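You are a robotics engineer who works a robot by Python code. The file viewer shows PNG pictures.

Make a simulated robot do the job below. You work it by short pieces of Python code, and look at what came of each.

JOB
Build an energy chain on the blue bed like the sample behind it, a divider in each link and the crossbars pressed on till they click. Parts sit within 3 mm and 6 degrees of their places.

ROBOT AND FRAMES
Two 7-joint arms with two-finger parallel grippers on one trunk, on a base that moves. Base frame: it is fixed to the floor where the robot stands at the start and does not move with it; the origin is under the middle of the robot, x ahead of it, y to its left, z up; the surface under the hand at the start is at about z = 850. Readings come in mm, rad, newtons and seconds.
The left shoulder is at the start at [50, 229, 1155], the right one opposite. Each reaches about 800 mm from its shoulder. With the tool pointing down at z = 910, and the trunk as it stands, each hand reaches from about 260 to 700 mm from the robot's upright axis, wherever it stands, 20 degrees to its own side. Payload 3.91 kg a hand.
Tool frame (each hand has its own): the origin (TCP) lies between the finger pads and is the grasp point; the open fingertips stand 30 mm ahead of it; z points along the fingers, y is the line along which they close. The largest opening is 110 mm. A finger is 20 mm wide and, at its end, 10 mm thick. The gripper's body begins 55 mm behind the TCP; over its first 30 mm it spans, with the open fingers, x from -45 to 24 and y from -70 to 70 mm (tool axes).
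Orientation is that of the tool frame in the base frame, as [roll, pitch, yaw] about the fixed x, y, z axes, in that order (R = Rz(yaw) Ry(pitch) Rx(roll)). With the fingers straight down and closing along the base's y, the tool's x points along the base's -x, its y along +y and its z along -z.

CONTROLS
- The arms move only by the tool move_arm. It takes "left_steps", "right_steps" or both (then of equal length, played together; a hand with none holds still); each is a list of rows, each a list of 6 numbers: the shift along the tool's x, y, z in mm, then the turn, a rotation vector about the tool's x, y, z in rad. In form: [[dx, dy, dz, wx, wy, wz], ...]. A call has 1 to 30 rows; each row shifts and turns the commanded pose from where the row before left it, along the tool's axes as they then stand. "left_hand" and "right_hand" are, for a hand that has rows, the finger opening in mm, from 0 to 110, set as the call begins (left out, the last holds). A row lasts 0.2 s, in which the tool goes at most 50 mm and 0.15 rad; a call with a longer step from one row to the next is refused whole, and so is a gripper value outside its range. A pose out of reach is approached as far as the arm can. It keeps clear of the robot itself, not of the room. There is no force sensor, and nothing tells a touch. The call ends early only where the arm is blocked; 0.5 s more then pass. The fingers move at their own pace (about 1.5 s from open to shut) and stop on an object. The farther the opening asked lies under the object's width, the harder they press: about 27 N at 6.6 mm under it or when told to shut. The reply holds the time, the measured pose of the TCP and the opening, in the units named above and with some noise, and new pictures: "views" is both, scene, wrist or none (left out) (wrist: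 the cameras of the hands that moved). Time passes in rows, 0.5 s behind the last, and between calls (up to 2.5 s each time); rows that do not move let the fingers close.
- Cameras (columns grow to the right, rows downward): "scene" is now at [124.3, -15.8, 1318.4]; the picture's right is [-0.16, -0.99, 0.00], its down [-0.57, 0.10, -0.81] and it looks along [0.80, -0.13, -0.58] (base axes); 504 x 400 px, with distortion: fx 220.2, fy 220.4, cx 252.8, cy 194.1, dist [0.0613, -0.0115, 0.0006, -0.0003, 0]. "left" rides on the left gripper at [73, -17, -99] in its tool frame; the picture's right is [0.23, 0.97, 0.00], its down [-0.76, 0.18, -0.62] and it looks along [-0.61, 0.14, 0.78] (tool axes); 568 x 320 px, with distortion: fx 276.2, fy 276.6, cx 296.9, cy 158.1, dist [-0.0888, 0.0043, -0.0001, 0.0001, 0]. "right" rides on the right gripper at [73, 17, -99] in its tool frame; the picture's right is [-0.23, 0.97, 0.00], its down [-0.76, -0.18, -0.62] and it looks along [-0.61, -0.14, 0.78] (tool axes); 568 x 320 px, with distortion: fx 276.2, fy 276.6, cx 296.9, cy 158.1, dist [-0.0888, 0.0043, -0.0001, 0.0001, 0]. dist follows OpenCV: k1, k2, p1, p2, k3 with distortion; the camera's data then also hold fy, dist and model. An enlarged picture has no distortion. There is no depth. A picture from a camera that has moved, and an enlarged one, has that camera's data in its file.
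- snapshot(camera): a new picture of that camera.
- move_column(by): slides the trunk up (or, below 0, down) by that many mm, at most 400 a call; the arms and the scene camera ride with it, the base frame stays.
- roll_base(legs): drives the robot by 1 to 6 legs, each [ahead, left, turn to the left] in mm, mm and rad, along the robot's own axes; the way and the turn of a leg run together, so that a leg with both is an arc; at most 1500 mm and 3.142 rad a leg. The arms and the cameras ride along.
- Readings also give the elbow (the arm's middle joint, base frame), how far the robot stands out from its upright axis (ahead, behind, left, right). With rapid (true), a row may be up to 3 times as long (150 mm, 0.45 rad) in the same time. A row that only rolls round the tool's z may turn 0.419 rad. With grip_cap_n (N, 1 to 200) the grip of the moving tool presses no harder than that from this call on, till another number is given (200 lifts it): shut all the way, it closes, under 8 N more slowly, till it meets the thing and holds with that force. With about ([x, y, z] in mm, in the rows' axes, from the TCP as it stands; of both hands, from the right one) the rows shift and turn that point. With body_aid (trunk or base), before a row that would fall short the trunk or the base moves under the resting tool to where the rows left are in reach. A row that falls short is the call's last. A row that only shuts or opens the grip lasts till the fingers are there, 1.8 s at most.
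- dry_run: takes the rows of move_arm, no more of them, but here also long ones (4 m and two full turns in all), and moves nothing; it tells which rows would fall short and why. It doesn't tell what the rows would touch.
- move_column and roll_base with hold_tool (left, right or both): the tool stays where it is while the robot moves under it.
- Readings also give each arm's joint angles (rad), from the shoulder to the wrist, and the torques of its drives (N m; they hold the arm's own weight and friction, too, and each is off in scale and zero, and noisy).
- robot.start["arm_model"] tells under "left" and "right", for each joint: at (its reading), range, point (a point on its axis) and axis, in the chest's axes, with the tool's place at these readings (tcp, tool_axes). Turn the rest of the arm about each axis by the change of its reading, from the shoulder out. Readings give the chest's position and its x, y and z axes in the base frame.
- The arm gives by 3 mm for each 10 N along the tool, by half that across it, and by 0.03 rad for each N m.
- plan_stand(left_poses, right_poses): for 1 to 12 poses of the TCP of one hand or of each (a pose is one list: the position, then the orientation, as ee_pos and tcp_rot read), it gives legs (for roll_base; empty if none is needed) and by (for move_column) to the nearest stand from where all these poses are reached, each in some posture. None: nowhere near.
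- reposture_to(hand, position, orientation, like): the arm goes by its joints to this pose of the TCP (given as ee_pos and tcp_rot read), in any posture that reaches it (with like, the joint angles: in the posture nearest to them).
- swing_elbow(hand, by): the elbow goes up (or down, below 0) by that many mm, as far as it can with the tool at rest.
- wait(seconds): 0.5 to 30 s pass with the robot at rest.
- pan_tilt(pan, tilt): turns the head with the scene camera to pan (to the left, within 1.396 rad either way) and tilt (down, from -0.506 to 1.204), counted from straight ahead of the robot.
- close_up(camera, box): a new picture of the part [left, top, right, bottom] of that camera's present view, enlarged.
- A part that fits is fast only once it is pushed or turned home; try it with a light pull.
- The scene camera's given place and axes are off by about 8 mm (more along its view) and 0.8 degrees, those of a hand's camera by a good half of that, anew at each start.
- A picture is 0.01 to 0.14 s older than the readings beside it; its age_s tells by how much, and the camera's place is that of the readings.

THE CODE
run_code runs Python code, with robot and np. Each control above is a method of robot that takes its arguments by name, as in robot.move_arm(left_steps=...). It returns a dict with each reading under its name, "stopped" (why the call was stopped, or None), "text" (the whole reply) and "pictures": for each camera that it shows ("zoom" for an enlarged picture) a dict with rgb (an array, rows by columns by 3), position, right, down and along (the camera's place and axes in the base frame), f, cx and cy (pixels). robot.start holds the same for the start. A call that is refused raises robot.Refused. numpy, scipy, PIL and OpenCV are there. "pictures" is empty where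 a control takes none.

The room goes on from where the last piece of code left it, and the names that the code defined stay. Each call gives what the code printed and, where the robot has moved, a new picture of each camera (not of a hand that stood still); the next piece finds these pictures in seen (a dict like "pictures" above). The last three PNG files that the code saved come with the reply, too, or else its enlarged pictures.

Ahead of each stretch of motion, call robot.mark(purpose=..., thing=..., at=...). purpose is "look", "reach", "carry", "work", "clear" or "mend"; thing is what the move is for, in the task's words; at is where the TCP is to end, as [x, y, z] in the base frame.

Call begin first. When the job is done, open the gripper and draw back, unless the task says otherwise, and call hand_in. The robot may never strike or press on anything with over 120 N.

Request:
begin()

```text
The code runs in /workdir/runs/start0.
time: 0.0
left_ee_pos: [485.8, 119.6, 1121.4]
left_tcp_rot: [-3.141, 0.001, -3.14]
left_opening: 109.9
left_joint angles: [1.785, 0.487, -1.381, 1.489, -1.398, 1.873, -2.094]
left_joint torques: [14.17, 0.03, 6.7, -0.38, 0.07, 0.11, 0.09]
left_elbow: [326.5, 356.1, 1219.1]
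right_ee_pos: [383.7, -290.5, 1206.1]
right_tcp_rot: [-3.141, 0.0, 3.14]
right_opening: 109.9
right_joint angles: [-0.283, 2.334, 0.651, 1.777, -0.808, 1.63, -2.548]
right_joint torques: [7.26, 5.26, 4.12, -3.45, -0.01, 0.04, 0.01]
right_elbow: [127.2, -445.1, 1362.9]
trunk travel left (down, up): [-375.0, 128.0]
robot x, y, heading: [0.0, 0.7, -0.003]
stands out: [533.0, 295.0, 424.0, 520.0]
chest position: [0.5, 0.2, 1153.9]
chest axes: [[1.0, 0.0, 0.0], [0.0, 1.0, 0.0], [0.0, 0.0, 1.0]]
head pan, tilt: [-0.166, 0.62]
at 0 s; pictures: scene, right, left
```

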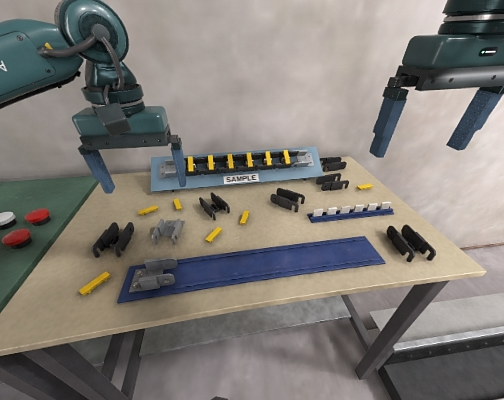

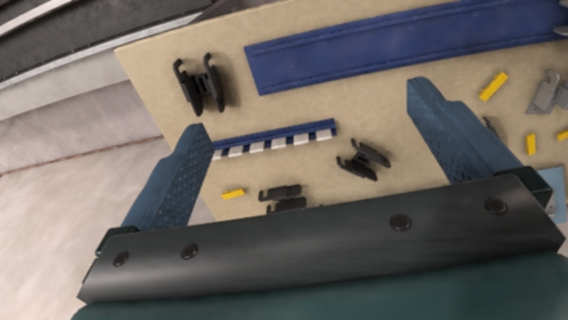

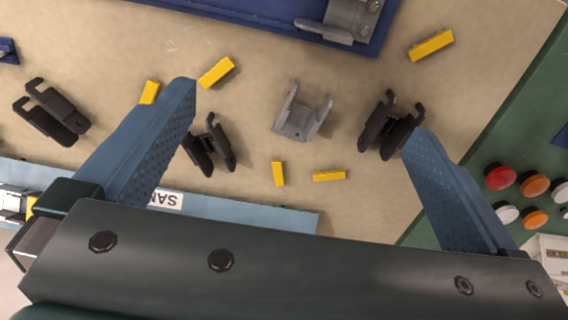

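```python
import numpy as np, cv2
from PIL import Image
print(robot.start.keys())
for k,v in robot.start['pictures'].items():
    print(k,{a:b for a,b in v.items() if a!='rgb'})
def save(p,name):
    Image.fromarray(np.asarray(p['rgb']).astype(np.uint8)).save(name)
z=robot.close_up(camera='scene',box=[145,135,245,205])
print(z['text'])
print({a:b for a,b in z['pictures']['zoom'].items() if a!='rgb'}, z['pictures']['zoom']['rgb'].shape)
save(z['pictures']['zoom'],'a.png')
z=robot.close_up(camera='scene',box=[240,135,340,205]);save(z['pictures']['zoom'],'b.png')
z=robot.close_up(camera='scene',box=[105,235,205,315]);save(z['pictures']['zoom'],'c.png')
print(robot.start['arm_model'])
```

```text
dict_keys(['stopped', 'text', 'time', 'left_ee_pos', 'left_tcp_rot', 'left_opening', 'left_joint angles', 'left_joint torques', 'left_elbow', 'right_ee_pos', 'right_tcp_rot', 'right_opening', 'right_joint angles', 'right_joint torques', 'right_elbow', 'trunk travel left (down, up)', 'robot x, y, heading', 'stands out', 'chest position', 'chest axes', 'head pan, tilt', 'pictures', 'arm_model'])
scene {'position': array([ 124.3,  -15.8, 1318.4]), 'right': array([-0.1644, -0.9864,  0.    ]), 'down': array([-0.5721,  0.0953, -0.8146]), 'along': array([ 0.8035, -0.1339, -0.58  ]), 'f': 220.2, 'cx': 252.8, 'cy': 194.1, 'fy': 220.4, 'dist': array([ 0.0613, -0.0115,  0.0006, -0.0003,  0.    ]), 'model': 'radial', 'age_s': 0.03}
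right {'position': array([ 310. , -273.9, 1305.5]), 'right': array([2.268e-01, 9.739e-01, 2.000e-04]), 'down': array([ 0.7614, -0.1774,  0.6236]), 'along': array([ 0.6073, -0.1413, -0.7817]), 'f': 276.2, 'cx': 296.9, 'cy': 158.1, 'fy': 276.6, 'dist': array([-0.0888,  0.0043, -0.0001,  0.0001,  0.    ]), 'model': 'radial', 'age_s': 0.025}
left {'position': array([ 412.5,  101.9, 1219.6]), 'right': array([-2.284e-01,  9.736e-01, -2.000e-04]), 'down': array([0.7622, 0.1789, 0.6221]), 'along': array([ 0.6057,  0.1419, -0.7829]), 'f': 276.2, 'cx': 296.9, 'cy': 158.1, 'fy': 276.6, 'dist': array([-0.0888,  0.0043, -0.0001,  0.0001,  0.    ]), 'model': 'radial', 'age_s': 0.035}
5.11 times; it has an f, cx and cy of its own
{'position': array([ 124.3,  -15.8, 1318.4]), 'right': array([-0.1644, -0.9864,  0.    ]), 'down': array([-0.5721,  0.0953, -0.8146]), 'along': array([ 0.8035, -0.1339, -0.58  ]), 'f': 1125.9, 'cx': 543.5, 'cy': 320.2, 'age_s': 0.03} (396, 504, 3)
{'left': {'at': [1.78512, 0.48747, -1.38073, 1.48842, -1.39818, 1.87204, -2.09457], 'range': [[-1.15192, 2.96706], [-0.40143, 2.56563], [-2.56563, 2.56563], [0.03491, 2.51327], [-2.86234, 2.86234], [-2.00713, 2.00713], [-3.00197, 3.00197]], 'point': [[50.0, 164.6, 0.0], [50.0, 229.0, 0.0], [130.3, 272.6, 17.5], [325.8, 356.9, 63.9], [388.3, 288.3, 95.7], [486.0, 119.8, 156.3], [486.0, 119.8, 101.3]], 'axis': [[0.0, -1.0, 0.0], [-0.2127, 0.0, 0.9771], [-0.8633, -0.4684, -0.1879], [0.2953, -0.1669, -0.9407], [-0.479, 0.8261, -0.297], [0.8651, 0.5016, 0.0], [0.0, 0.0002, 1.0]], 'slides': [False, False, False, False, False, False, False], 'tcp': [486.0, 119.8, -33.7], 'tool_axes': [[-1.0, -0.0016, 0.0], [-0.0016, 1.0, -0.0002], [0.0, -0.0002, -1.0]]}, 'right': {'at': [-0.28274, 2.33316, 0.65083, 1.77692, -0.80791, 1.62961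, -2.5487], 'range': [[-1.15192, 2.96706], [-0.40143, 2.56563], [-2.56563, 2.56563], [0.03491, 2.51327], [-2.86234, 2.86234], [-2.00713, 2.00713], [-3.00197, 3.00197]], 'point': [[50.0, -164.6, 0.0], [50.0, -229.0, 0.0], [67.9, -296.3, 61.7], [127.5, -444.8, 209.6], [214.3, -403.7, 229.0], [383.3, -290.0, 241.0], [383.3, -290.0, 186.0]], 'axis': [[0.0, -1.0, 0.0], [-0.9603, 0.0, 0.279], [0.1927, -0.7232, 0.6632], [-0.4213, 0.5494, 0.7215], [0.828, 0.5576, 0.0589], [-0.5586, 0.8295, -0.0001], [0.0002, 0.0, -1.0]], 'slides': [False, False, False, False, False, False, False], 'tcp': [383.3, -290.0, 51.0], 'tool_axes': [[-1.0, 0.0002, -0.0002], [0.0002, 1.0, 0.0], [0.0002, 0.0, -1.0]]}}
at 0 s; pictures: a.png, b.png, c.png
```

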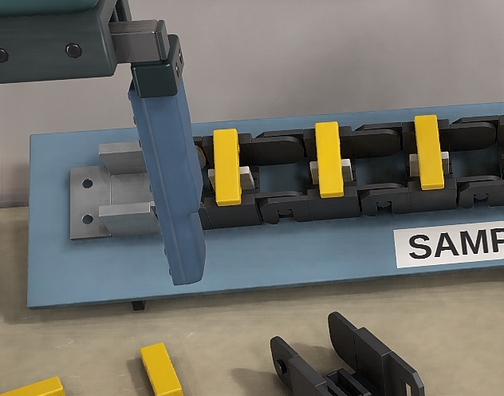

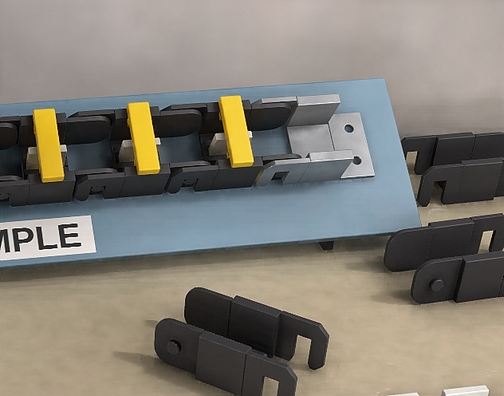

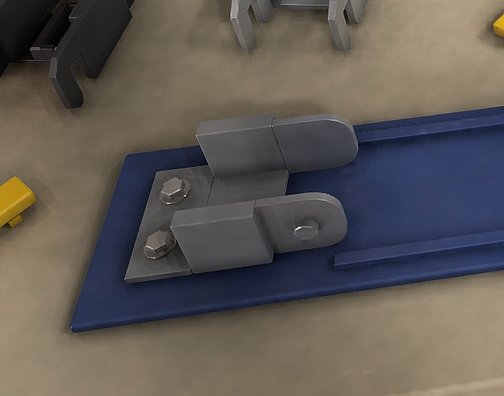

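```python
Z={}
def zoom(cam,box,name=None,up=2):
    z=robot.close_up(camera=cam,box=[float(b) for b in box])['pictures']['zoom']
    if name:
        Z[name]=z
        im=np.asarray(z['rgb']).astype(np.uint8)
        if up!=1: im=cv2.resize(im,None,fx=up,fy=up,interpolation=cv2.INTER_CUBIC)
        Image.fromarray(im).save(name+'.png')
    return z
zoom('scene',[72,215,156,300],'a')
zoom('scene',[135,190,219,256],'b')
zoom('scene',[190,180,274,247],'c')
```

```text
at 0 s; pictures: a.png, b.png, c.png
```

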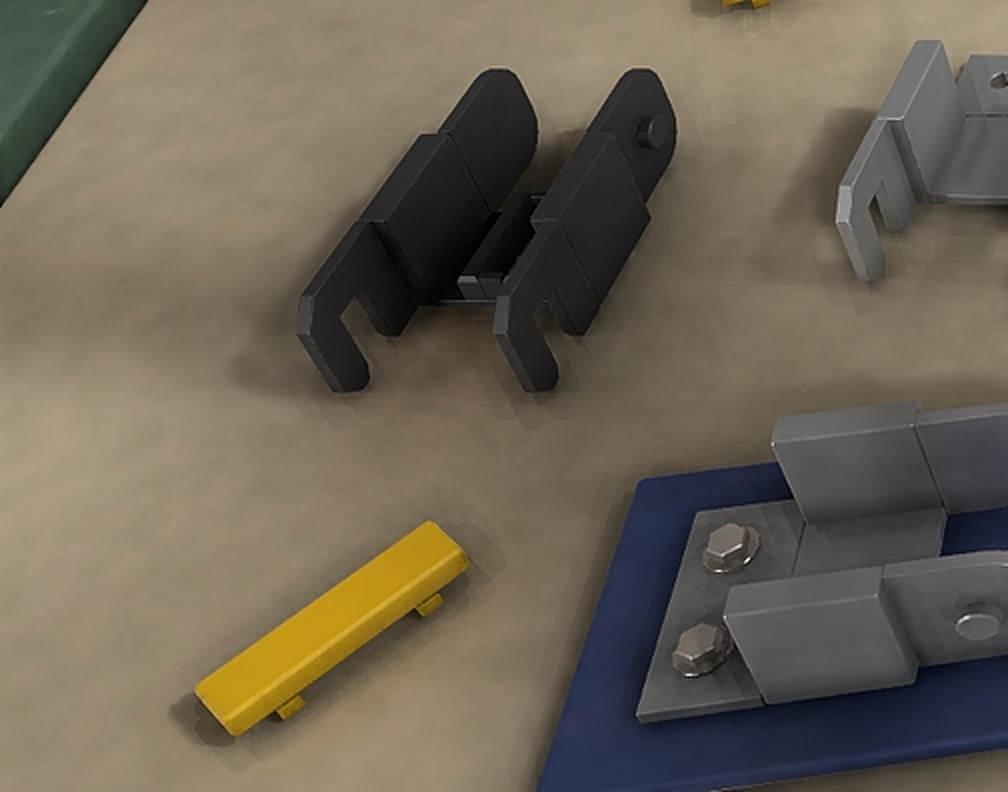

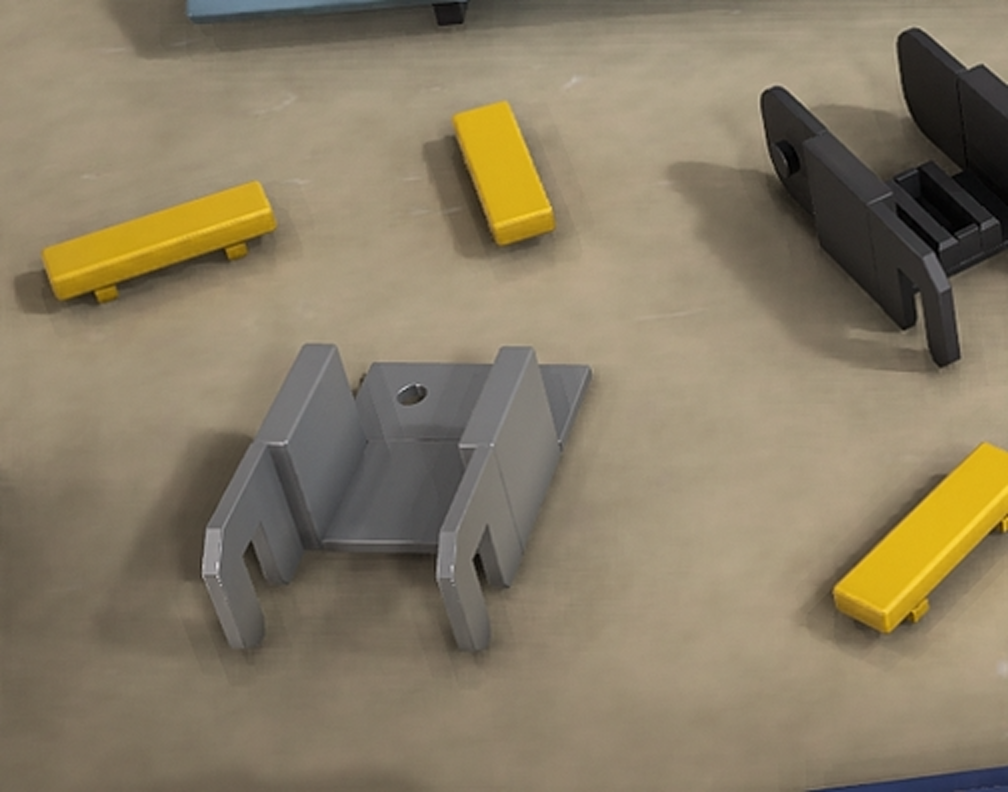

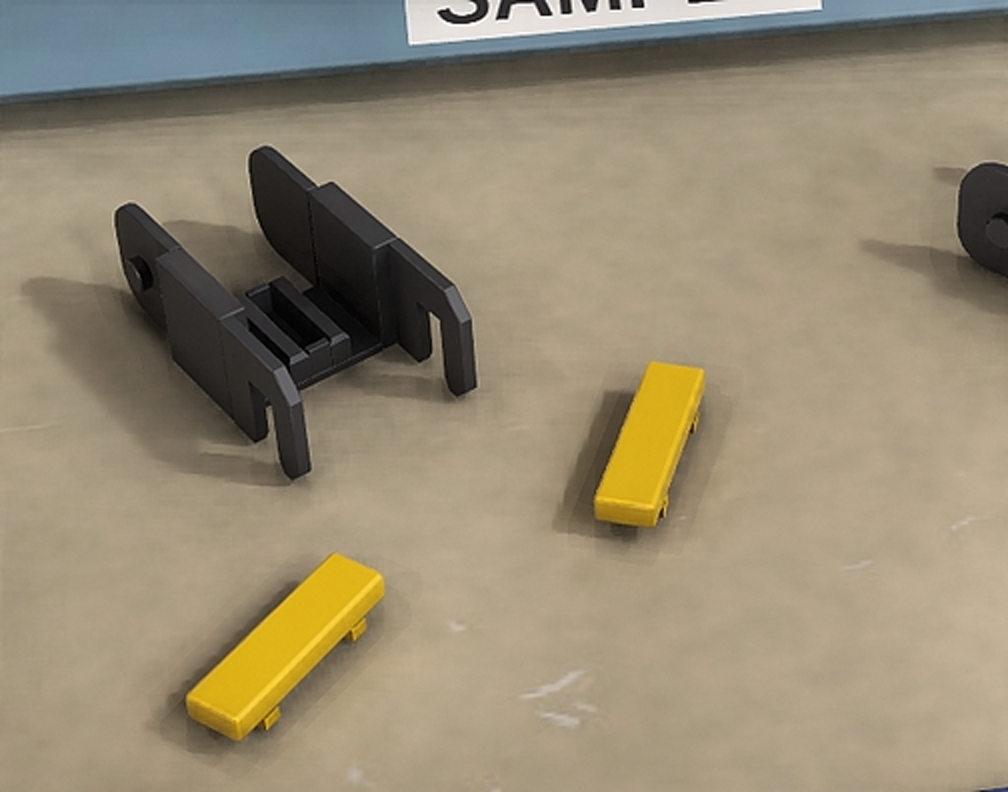

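```python
zoom('scene',[300,150,384,217],'a2')
zoom('scene',[305,180,400,245],'b2')
zoom('scene',[362,210,446,277],'c2')
```

```text
at 0 s; pictures: a2.png, b2.png, c2.png
```

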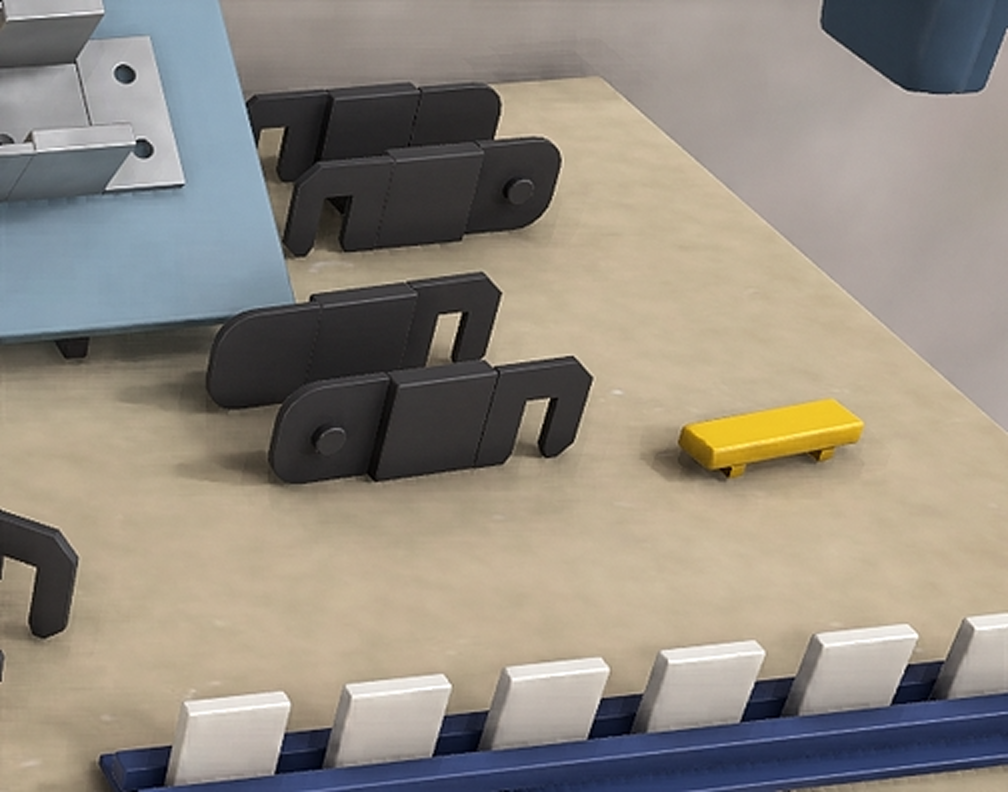

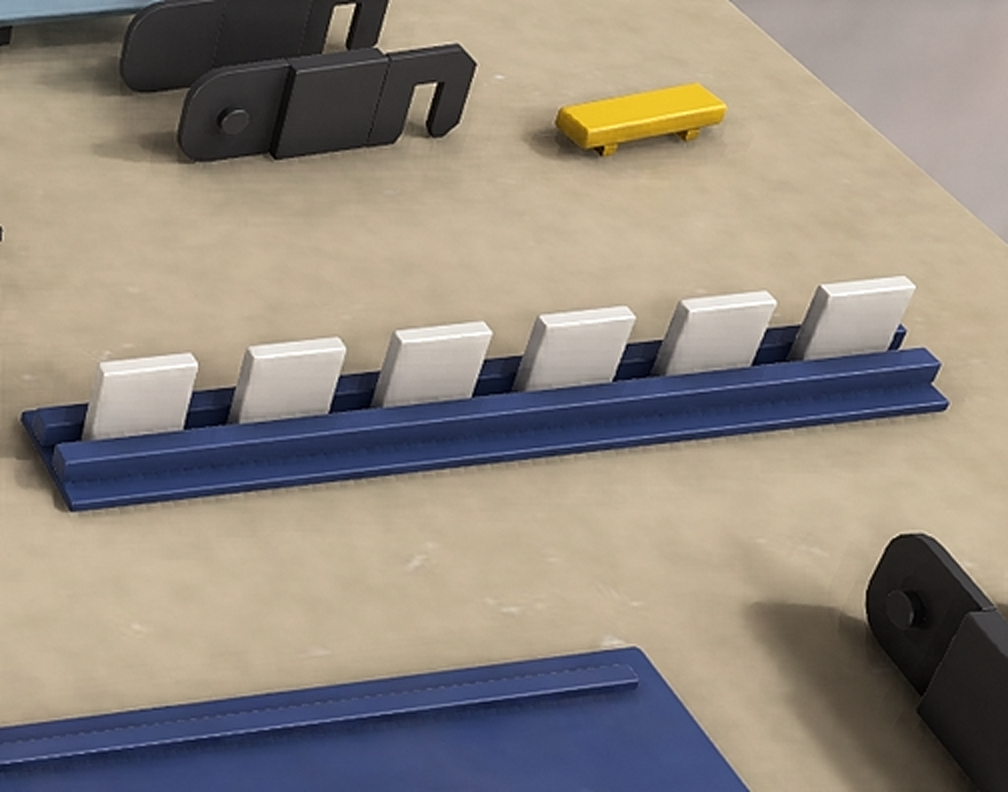

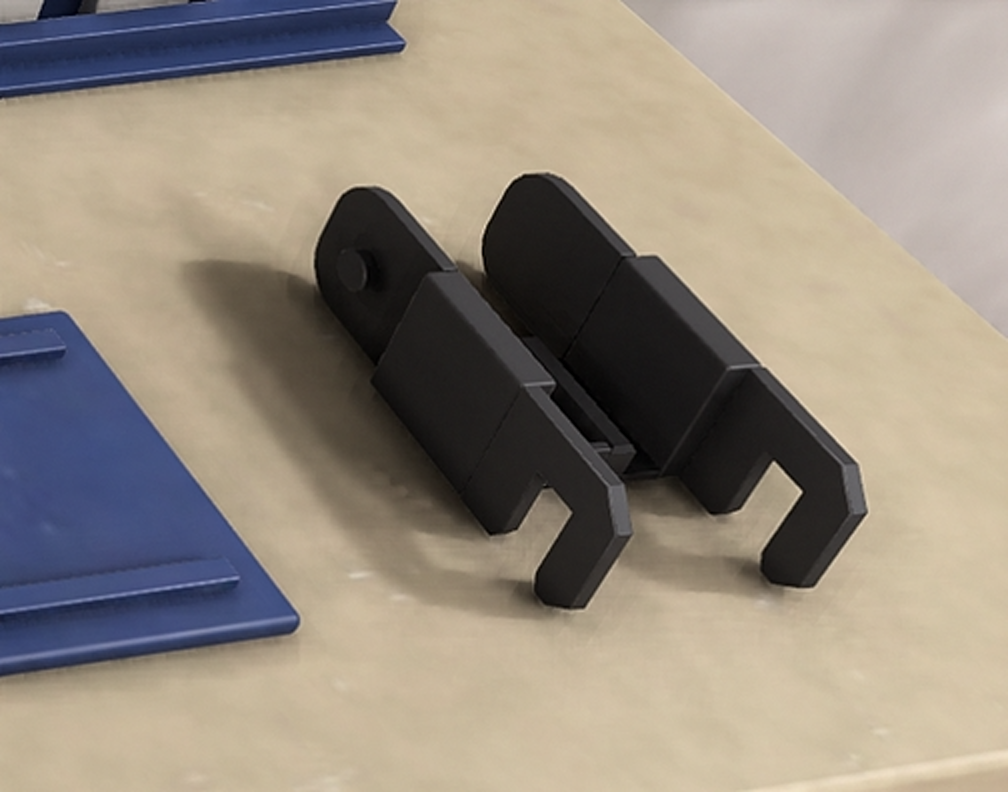

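```python
zoom('scene',[175,140,235,187],'s1')
zoom('scene',[220,138,280,185],'s2')
zoom('scene',[262,135,322,182],'s3')
```

```text
at 0 s; pictures: s1.png, s2.png, s3.png
```

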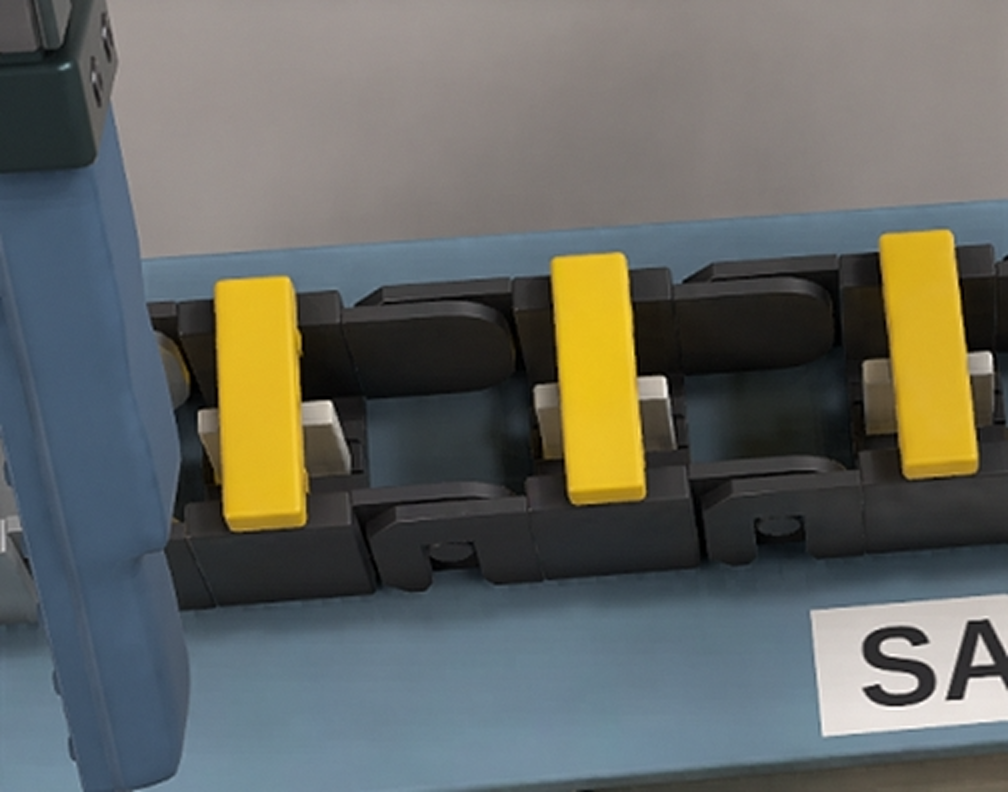

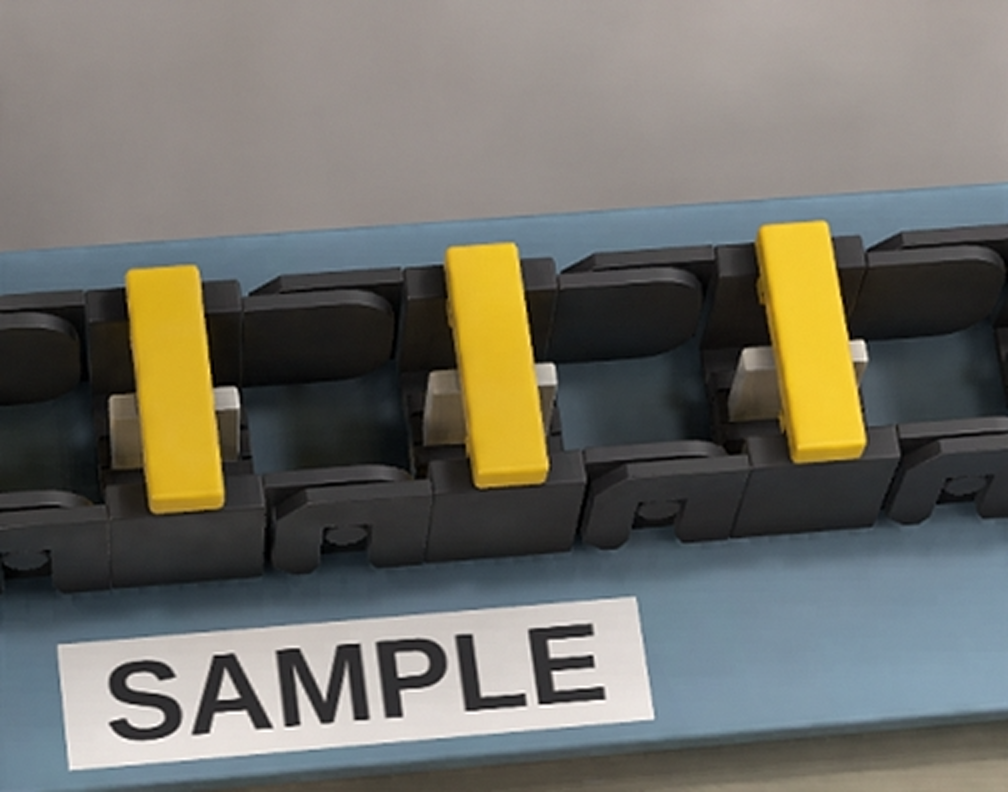

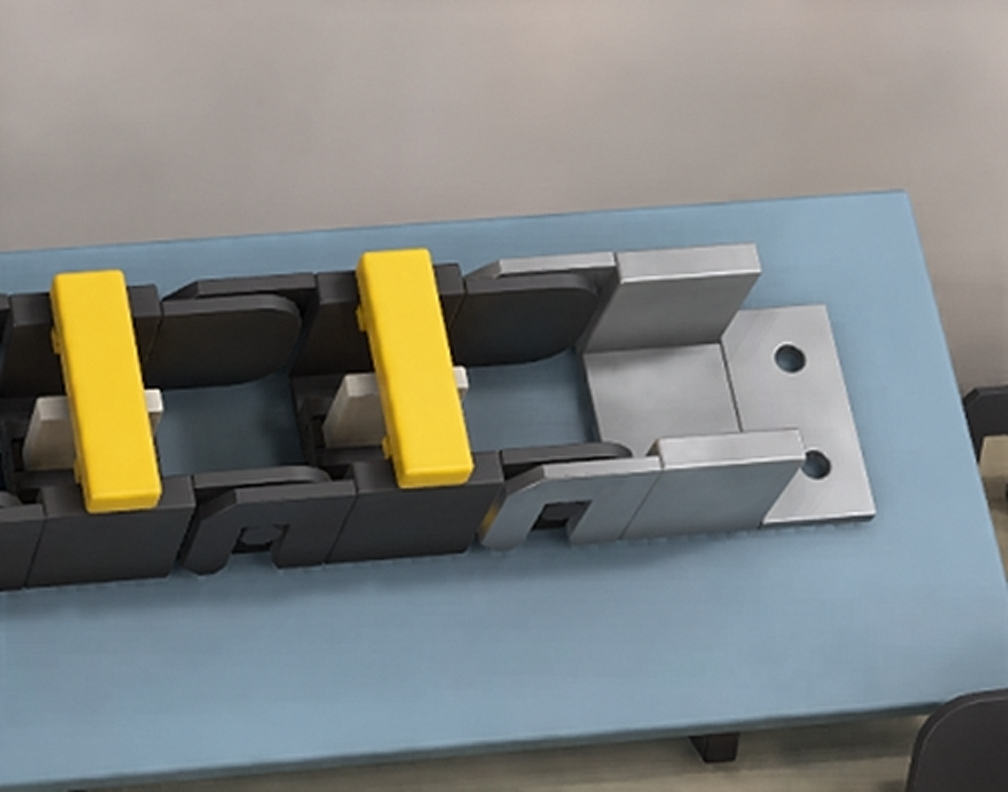

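```python
zoom('left',[275,0,405,70],'l1')
zoom('left',[165,100,265,185],'l2')
zoom('left',[255,70,440,190],'l3')
```

```text
at 0 s; pictures: l1.png, l2.png, l3.png
```

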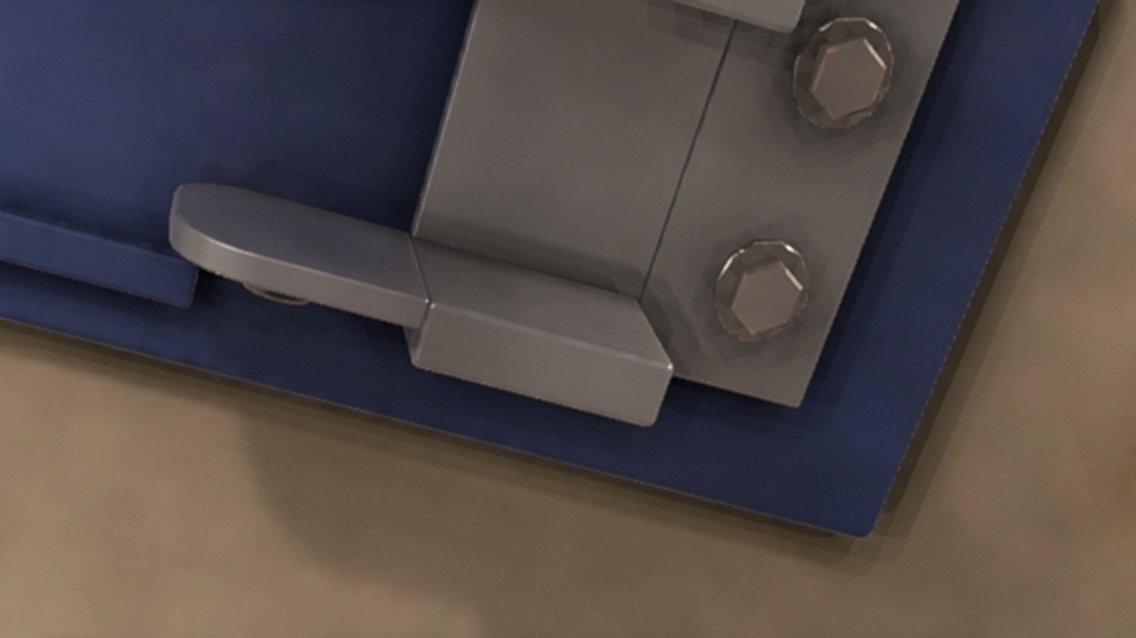

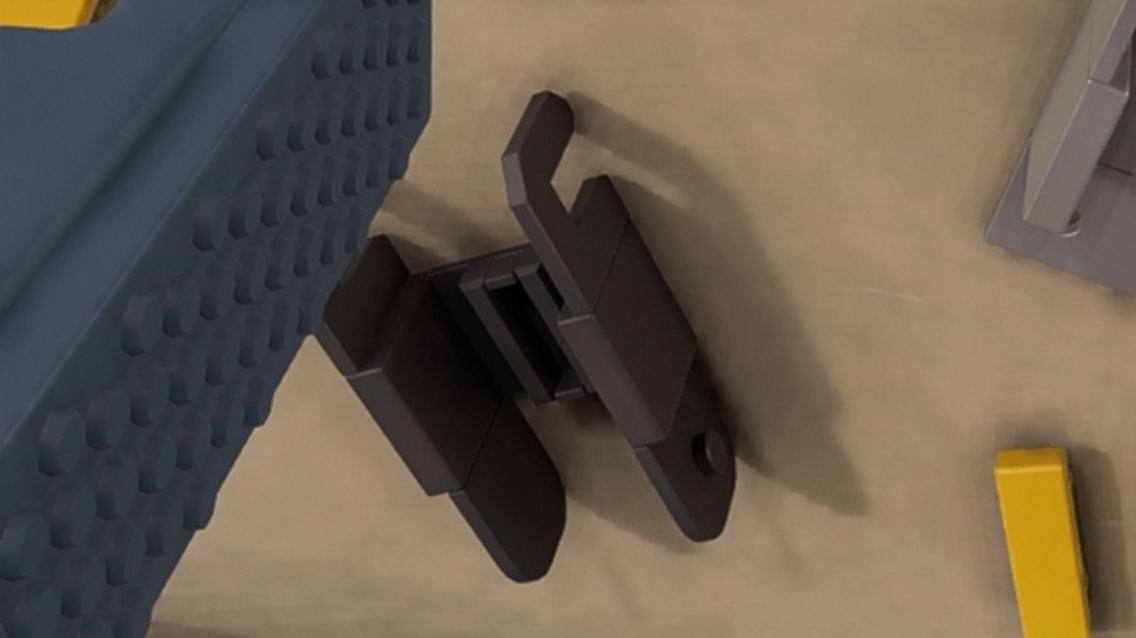

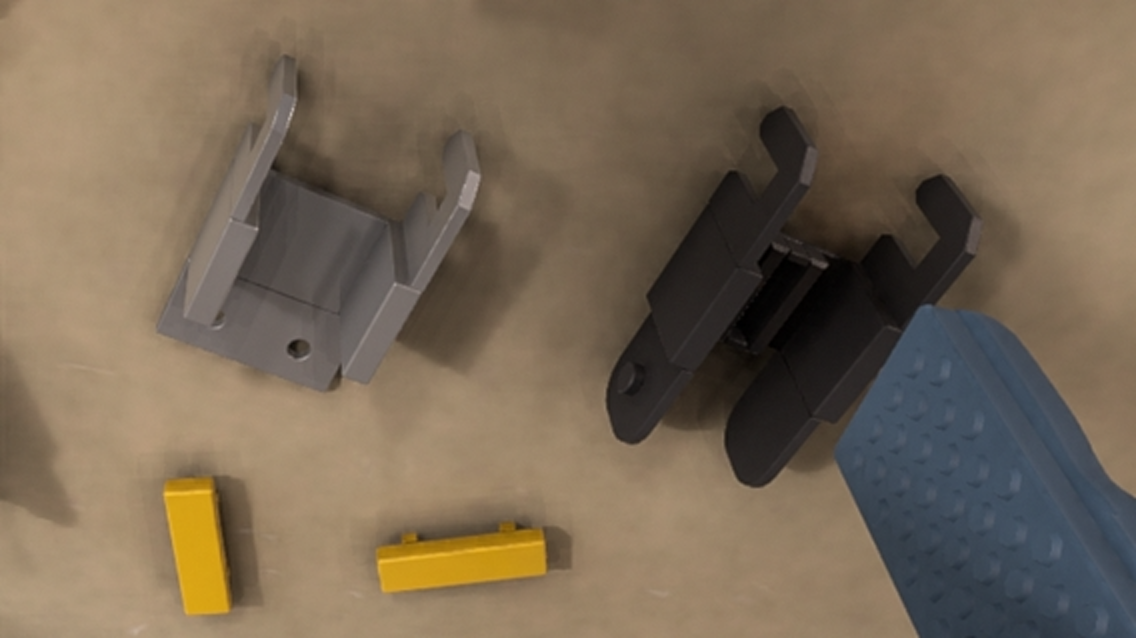

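```python
import time
from scipy.spatial.transform import Rotation as Rot
from scipy.optimize import least_squares
np.set_printoptions(precision=2,suppress=True,linewidth=160)
def ray(p,u,v):
    fx=p['f'];fy=p.get('fy',fx)
    if 'dist' in p and p['dist'] is not None:
        K=np.array([[fx,0,p['cx']],[0,fy,p['cy']],[0,0,1.]])
        x,y=cv2.undistortPointsIter(np.array([[[u,v]]],float),K,np.array(p['dist'],float),None,None,(3,50,1e-9))[0,0]
    else: x=(u-p['cx'])/fx;y=(v-p['cy'])/fy
    d=x*np.array(p['right'])+y*np.array(p['down'])+np.array(p['along'])
    return np.array(p['position'],float),d/np.linalg.norm(d)
def onz(p,u,v,z):
    o,d=ray(p,u,v);return o+d*(z-o[2])/d[2]
def tri(rays):
    A=np.zeros((3,3));b=np.zeros(3)
    for o,d in rays:
        M=np.eye(3)-np.outer(d,d);A+=M;b+=M@o
    X=np.linalg.solve(A,b)
    return X,[np.linalg.norm(np.cross(X-o,d)) for o,d in rays]
S0=robot.start['pictures']['scene']
for n,(u,v) in dict(bedNL=(118,303),bedFL=(130,266),bedFR=(365,236),bedNR=(385,263),L1=(113,243),L2=(214,209),L3=(287,203),L4=(332,186),L5=(333,167),L6=(410,247),end=(167,234),c1=(94,285),c2=(148,211),c3=(177,205),c4=(213,235),c5=(244,218),c6=(365,187),d1=(318,218),d6=(386,210),smpL=(151,192),smpR=(322,175),tabNR=(486,272),tabFR=(353,156),tabNL=(0,350)).items():
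    print(n,onz(S0,u,v,850))
zoom('left',[185,115,235,165],'l4')
im=np.asarray(Z['l4']['rgb']).astype(float)
Image.fromarray(cv2.resize((255*(im/255)**0.5).astype(np.uint8),None,fx=2,fy=2,interpolation=cv2.INTER_CUBIC)).save('l4.png')
zoom('right',[160,40,240,125],'r1')
im=np.asarray(Z['r1']['rgb']).astype(float)
Image.fromarray(cv2.resize((255*(im/255)**0.5).astype(np.uint8),None,fx=2,fy=2,interpolation=cv2.INTER_CUBIC)).save('r1.png')
zoom('right',[320,130,410,185],'r2')
im=np.asarray(Z['r2']['rgb']).astype(float)
Image.fromarray(cv2.resize((255*(im/255)**0.5).astype(np.uint8),None,fx=2,fy=2,interpolation=cv2.INTER_CUBIC)).save('r2.png')
for k in Z: print(k,Z[k]['f'],Z[k]['cx'],Z[k]['cy'],Z[k]['rgb'].shape)
```

```text
bedNL [427.41 223.97 850.  ]
bedFL [520.91 226.3  850.  ]
bedFR [ 517.2  -406.41  850.  ]
bedNR [ 425.55 -402.    850.  ]
L1 [608.48 292.46 850.  ]
L2 [709.92  18.07 850.  ]
L3 [ 701.32 -232.13  850.  ]
L4 [ 776.15 -432.58  850.  ]
L5 [ 917.57 -504.94  850.  ]
L6 [ 462.81 -500.18  850.  ]
end [617.69 154.08 850.  ]
c1 [481.93 290.26 850.  ]
c2 [735.78 229.8  850.  ]
c3 [752.65 141.2  850.  ]
c4 [590.73  23.44 850.  ]
c5 [648.67 -74.82 850.  ]
c6 [ 749.24 -550.53  850.  ]
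d1 [ 610.72 -306.21  850.  ]
d6 [ 613.44 -539.13  850.  ]
smpL [847.9  242.45 850.  ]
smpR [ 860.7  -429.53  850.  ]
tabNR [ 369.76 -616.44  850.  ]
tabFR [1003.27 -646.13  850.  ]
tabNL [376.57 397.83 850.  ]
a 1047.5 892.3 -95.9 (396, 504, 3)
b 1329.7 703.2 24.5 (396, 504, 3)
c 1305.9 374.4 83.2 (396, 504, 3)
a2 1307.4 -269.8 260.3 (396, 504, 3)
b2 1206.0 -284.0 97.9 (396, 504, 3)
c2 1323.3 -629.2 -91.8 (396, 504, 3)
s1 1860.7 653.2 454.9 (396, 504, 3)
s2 1852.5 275.4 470.8 (396, 504, 3)
s3 1859.9 -77.7 496.9 (396, 504, 3)
l1 1151.7 95.1 689.4 (319, 568, 3)
l2 1013.3 590.8 218.2 (319, 568, 3)
l3 712.2 147.6 234.8 (319, 568, 3)
l4 1738.0 837.6 275.2 (319, 568, 3)
r1 983.2 639.6 437.1 (319, 568, 3)
r2 1578.5 -110.7 162.6 (319, 568, 3)
at 0 s; pictures: l4.png, r1.png, r2.png
```

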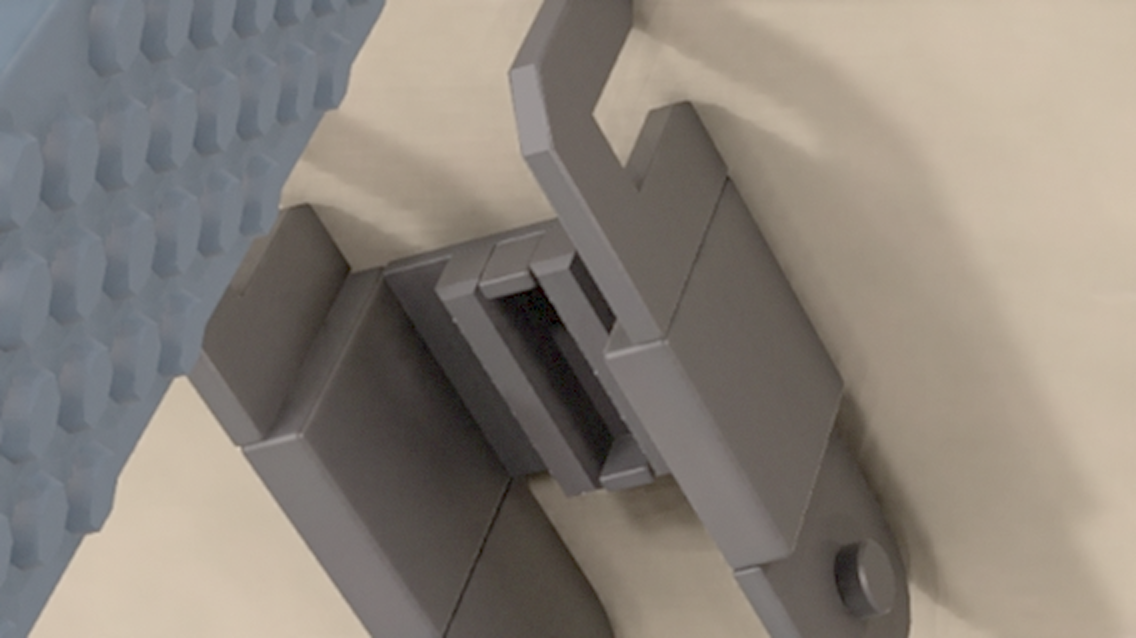

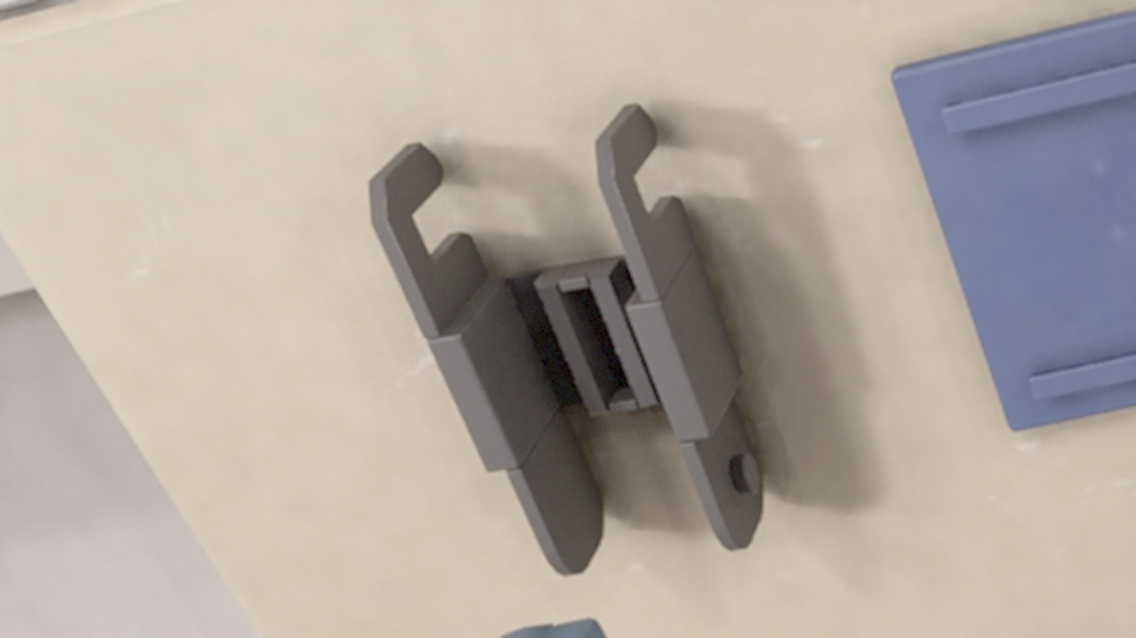

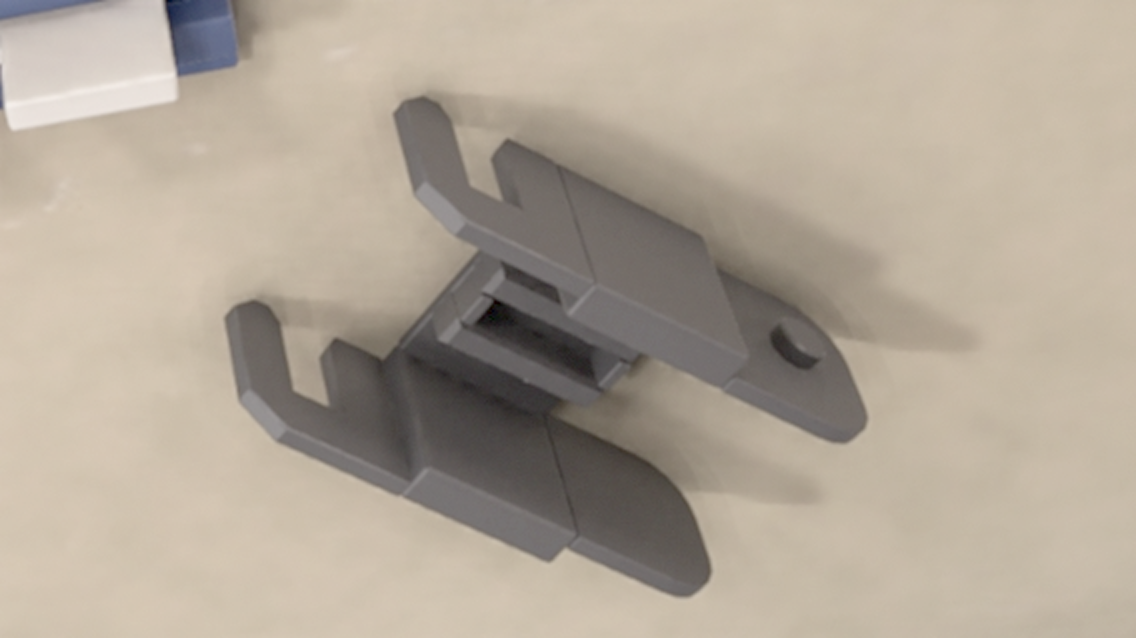

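```python
def r2x(n,u,v): return ray(Z[n],u/2-0.25,v/2-0.25)
def oz(n,u,v,z): return onz(Z[n],u/2-0.25,v/2-0.25,z)
prs={'Ltop_far_out':((429,274),(709,437)),'Ltop_near_out':((524,387),(661,301)),'Ltop_near_in':((556,384),(627,306)),'Lbot_far':((372,383),(743,375)),'Lbot_near':((463,492),(694,249)),
'Rtop_far_in':((637,258),(517,467)),'Rtop_far_out':((657,257),(489,470)),'Rtop_near_in':((729,369),(459,336)),'Rtop_near_out':((762,367),(429,340)),'pin':((352,270),(747,472))}
for k,(a,b) in prs.items():
    print(k,*tri([r2x('c2',*a),r2x('r1',*b)]))
# L1 a vs l3
prs={'Rtop_near_out':((557,221),(737,266)),'Rtop_near_in':((532,221),(761,273)),'Rtop_far_out':((613,134),(671,361)),'Rbot_far':((650,217),(647,298)),'Rbot_near':((600,304),(710,203)),'Ltop_near_in':((382,222),(893,326)),'Ltop_far_in':((441,134),(815,417)),'pin':((655,131),(627,379))}
for k,(a,b) in prs.items():
    print(k,*tri([r2x('a',*a),r2x('l3',*b)]))
```

```text
Ltop_far_out [ 469.68 -441.97  905.8 ] [np.float64(2.1508345542822767), np.float64(2.1508345542822216)]
Ltop_near_out [ 438.26 -439.95  904.91] [np.float64(2.6159578528193195), np.float64(2.615957852819199)]
Ltop_near_in [ 437.93 -447.45  904.61] [np.float64(2.4090698200608247), np.float64(2.4090698200606737)]
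Lbot_far [ 470.68 -442.62  870.67] [np.float64(2.4259984134090673), np.float64(2.425998413409058)]
Lbot_near [ 440.05 -442.    869.83] [np.float64(2.607909498601245), np.float64(2.607909498601099)]
Rtop_far_in [ 464.66 -485.5   909.05] [np.float64(3.162986129145804), np.float64(3.162986129145743)]
Rtop_far_out [ 465.29 -492.65  907.02] [np.float64(2.503262494754812), np.float64(2.503262494754677)]
Rtop_near_in [ 435.72 -485.48  904.76] [np.float64(2.7021442561841837), np.float64(2.7021442561842033)]
Rtop_near_out [ 434.82 -492.02  905.24] [np.float64(2.8525796737465265), np.float64(2.852579673746408)]
pin [ 487.39 -443.72  888.68] [np.float64(1.53131864279407), np.float64(1.5313186427942465)]
Rtop_near_out [568.07 249.73 901.55] [np.float64(4.267224821293594), np.float64(4.267224821293564)]
Rtop_near_in [567.77 255.63 903.03] [np.float64(4.41533210820089), np.float64(4.415332108200768)]
Rtop_far_out [598.18 243.35 903.66] [np.float64(4.629799009038545), np.float64(4.629799009038636)]
Rbot_far [600.4  244.68 868.12] [np.float64(4.670099794466818), np.float64(4.6700997944667515)]
Rbot_near [567.65 249.5  868.68] [np.float64(4.868405086878874), np.float64(4.868405086879092)]
Ltop_near_in [573.45 294.76 904.38] [np.float64(4.649817774570505), np.float64(4.649817774570383)]
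Ltop_far_in [604.8  288.83 905.4 ] [np.float64(3.6057898042819834), np.float64(3.605789804281985)]
pin [617.32 242.03 886.01] [np.float64(4.413873064119995), np.float64(4.41387306411976)]
at 0 s; pictures: none, as the robot has not moved
```

```python
np.set_printoptions(precision=4,suppress=True,linewidth=160)
for i in range(4):
    r=robot.snapshot(camera='left')
    p=r['pictures']['left']
    print(p['position'],p['right'],p['along'],p['age_s'])
print(r['text']); print(r.keys())
z=robot.close_up(camera='left',box=[100,100,200,200]); print(z.keys(), z['pictures']['zoom']['position'])
import os
print(os.cpu_count(), os.listdir('.'))
try:
    import numba; print('numba')
except Exception as e: print(e)
import scipy; print(scipy.__version__, cv2.__version__, np.__version__)
```

```text
[ 412.5  101.9 1219.6] [-0.2284  0.9736 -0.0002] [ 0.6057  0.1419 -0.7829] 0.035
[ 412.5  101.9 1219.6] [-0.2284  0.9736 -0.0002] [ 0.6057  0.1419 -0.7829] 0.035
[ 412.5  101.9 1219.6] [-0.2284  0.9736 -0.0002] [ 0.6057  0.1419 -0.7829] 0.035
[ 412.5  101.9 1219.6] [-0.2284  0.9736 -0.0002] [ 0.6057  0.1419 -0.7829] 0.035
taken
dict_keys(['stopped', 'text', 'taken', 'pictures'])
dict_keys(['stopped', 'text', '3.03 times; it has an f, cx and cy of its own', 'pictures']) [ 412.5  101.9 1219.6]
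2 ['l1.png', 's3.png', 'now.json', '.link', 'r1.png', 'a2.png', 'l2.png', '.new', 'a.png', 'l3.png', '.mark', 'c2.png', 'c.png', '.shown', 's2.png', 's1.png', 'b2.png', 'printed.txt', 'l4.png', 'r2.png', 'pics', 'b.png']
No module named 'numba'
1.16.1 4.12.0 2.3.5
at 0 s; pictures: 024_zoom.png
```

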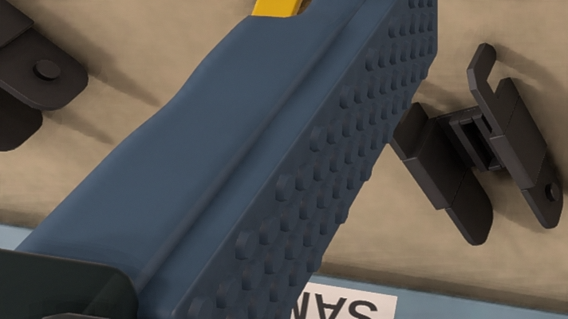

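```python
np.set_printoptions(precision=2,suppress=True,linewidth=160)
def camR(p): return np.array([p['right'],p['down'],p['along']],float).T
def proj0(p,X):
    c=(np.asarray(X)-p['position'])@camR(p)
    return np.stack([p['f']*c[...,0]/c[...,2]+p['cx'],p.get('fy',p['f'])*c[...,1]/c[...,2]+p['cy']],-1)
def rectify(p,O,e1,e2,r1,r2,s=10,gam=0.5,grid=5,projf=proj0):
    a=np.arange(r1[0],r1[1],1/s);b=np.arange(r2[1],r2[0],-1/s)
    A,B=np.meshgrid(a,b)
    X=O+A[...,None]*e1+B[...,None]*e2
    uv=projf(p,X).astype(np.float32)
    im=cv2.remap(np.asarray(p['rgb']).astype(np.uint8),uv[...,0],uv[...,1],cv2.INTER_CUBIC)
    im=(255*(im/255.)**gam).astype(np.uint8)
    if grid:
        ov=im.copy()
        for g in range(int(np.ceil(r1[0]/grid))*grid,int(r1[1]),grid):
            x=int(round((g-r1[0])*s));cv2.line(ov,(x,0),(x,im.shape[0]),(0,255,255),1);cv2.putText(im,str(g),(x+2,12),0,0.4,(255,0,0),1);cv2.putText(ov,str(g),(x+2,12),0,0.4,(255,0,0),1)
        for g in range(int(np.ceil(r2[0]/grid))*grid,int(r2[1]),grid):
            y=int(round((r2[1]-g)*s));cv2.line(ov,(0,y),(im.shape[1],y),(0,255,255),1);cv2.putText(im,str(g),(2,y-2),0,0.4,(255,0,0),1);cv2.putText(ov,str(g),(2,y-2),0,0.4,(255,0,0),1)
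        im=cv2.addWeighted(im,0.75,ov,0.25,0)
    return im
A=oz('a2',373,480,869);B=oz('a2',474,468,869);print(A,B)
A2=oz('a2',290,483,869);B2=oz('a2',548,458,869);print(A2,B2)
A=oz('c2',372,383,869);B=oz('c2',463,492,869);C=oz('c2',492,531,869);print(A,B,C)
e1=(A-C)/np.linalg.norm(A-C)
Image.fromarray(rectify(Z['c2'],(A+B)/2,e1,np.array([0,0,1.]),(-60,60),(-8,45))).save('a.png')
A=oz('a2',373,480,869);B=oz('a2',474,468,869);C=oz('a2',503,464,869)
e1=(A-C)/np.linalg.norm(A-C)
Image.fromarray(rectify(Z['a2'],(A+B)/2,e1,np.array([0,0,1.]),(-60,60),(-8,45))).save('b.png')
```

```text
[ 722.62 -395.7   869.  ] [ 723.62 -428.96  869.  ]
[ 725.24 -370.22  869.  ] [ 724.97 -453.93  869.  ]
[ 469.81 -445.39  869.  ] [ 438.43 -444.2   869.  ] [ 427.97 -443.05  869.  ]
at 0 s; pictures: a.png, b.png
```

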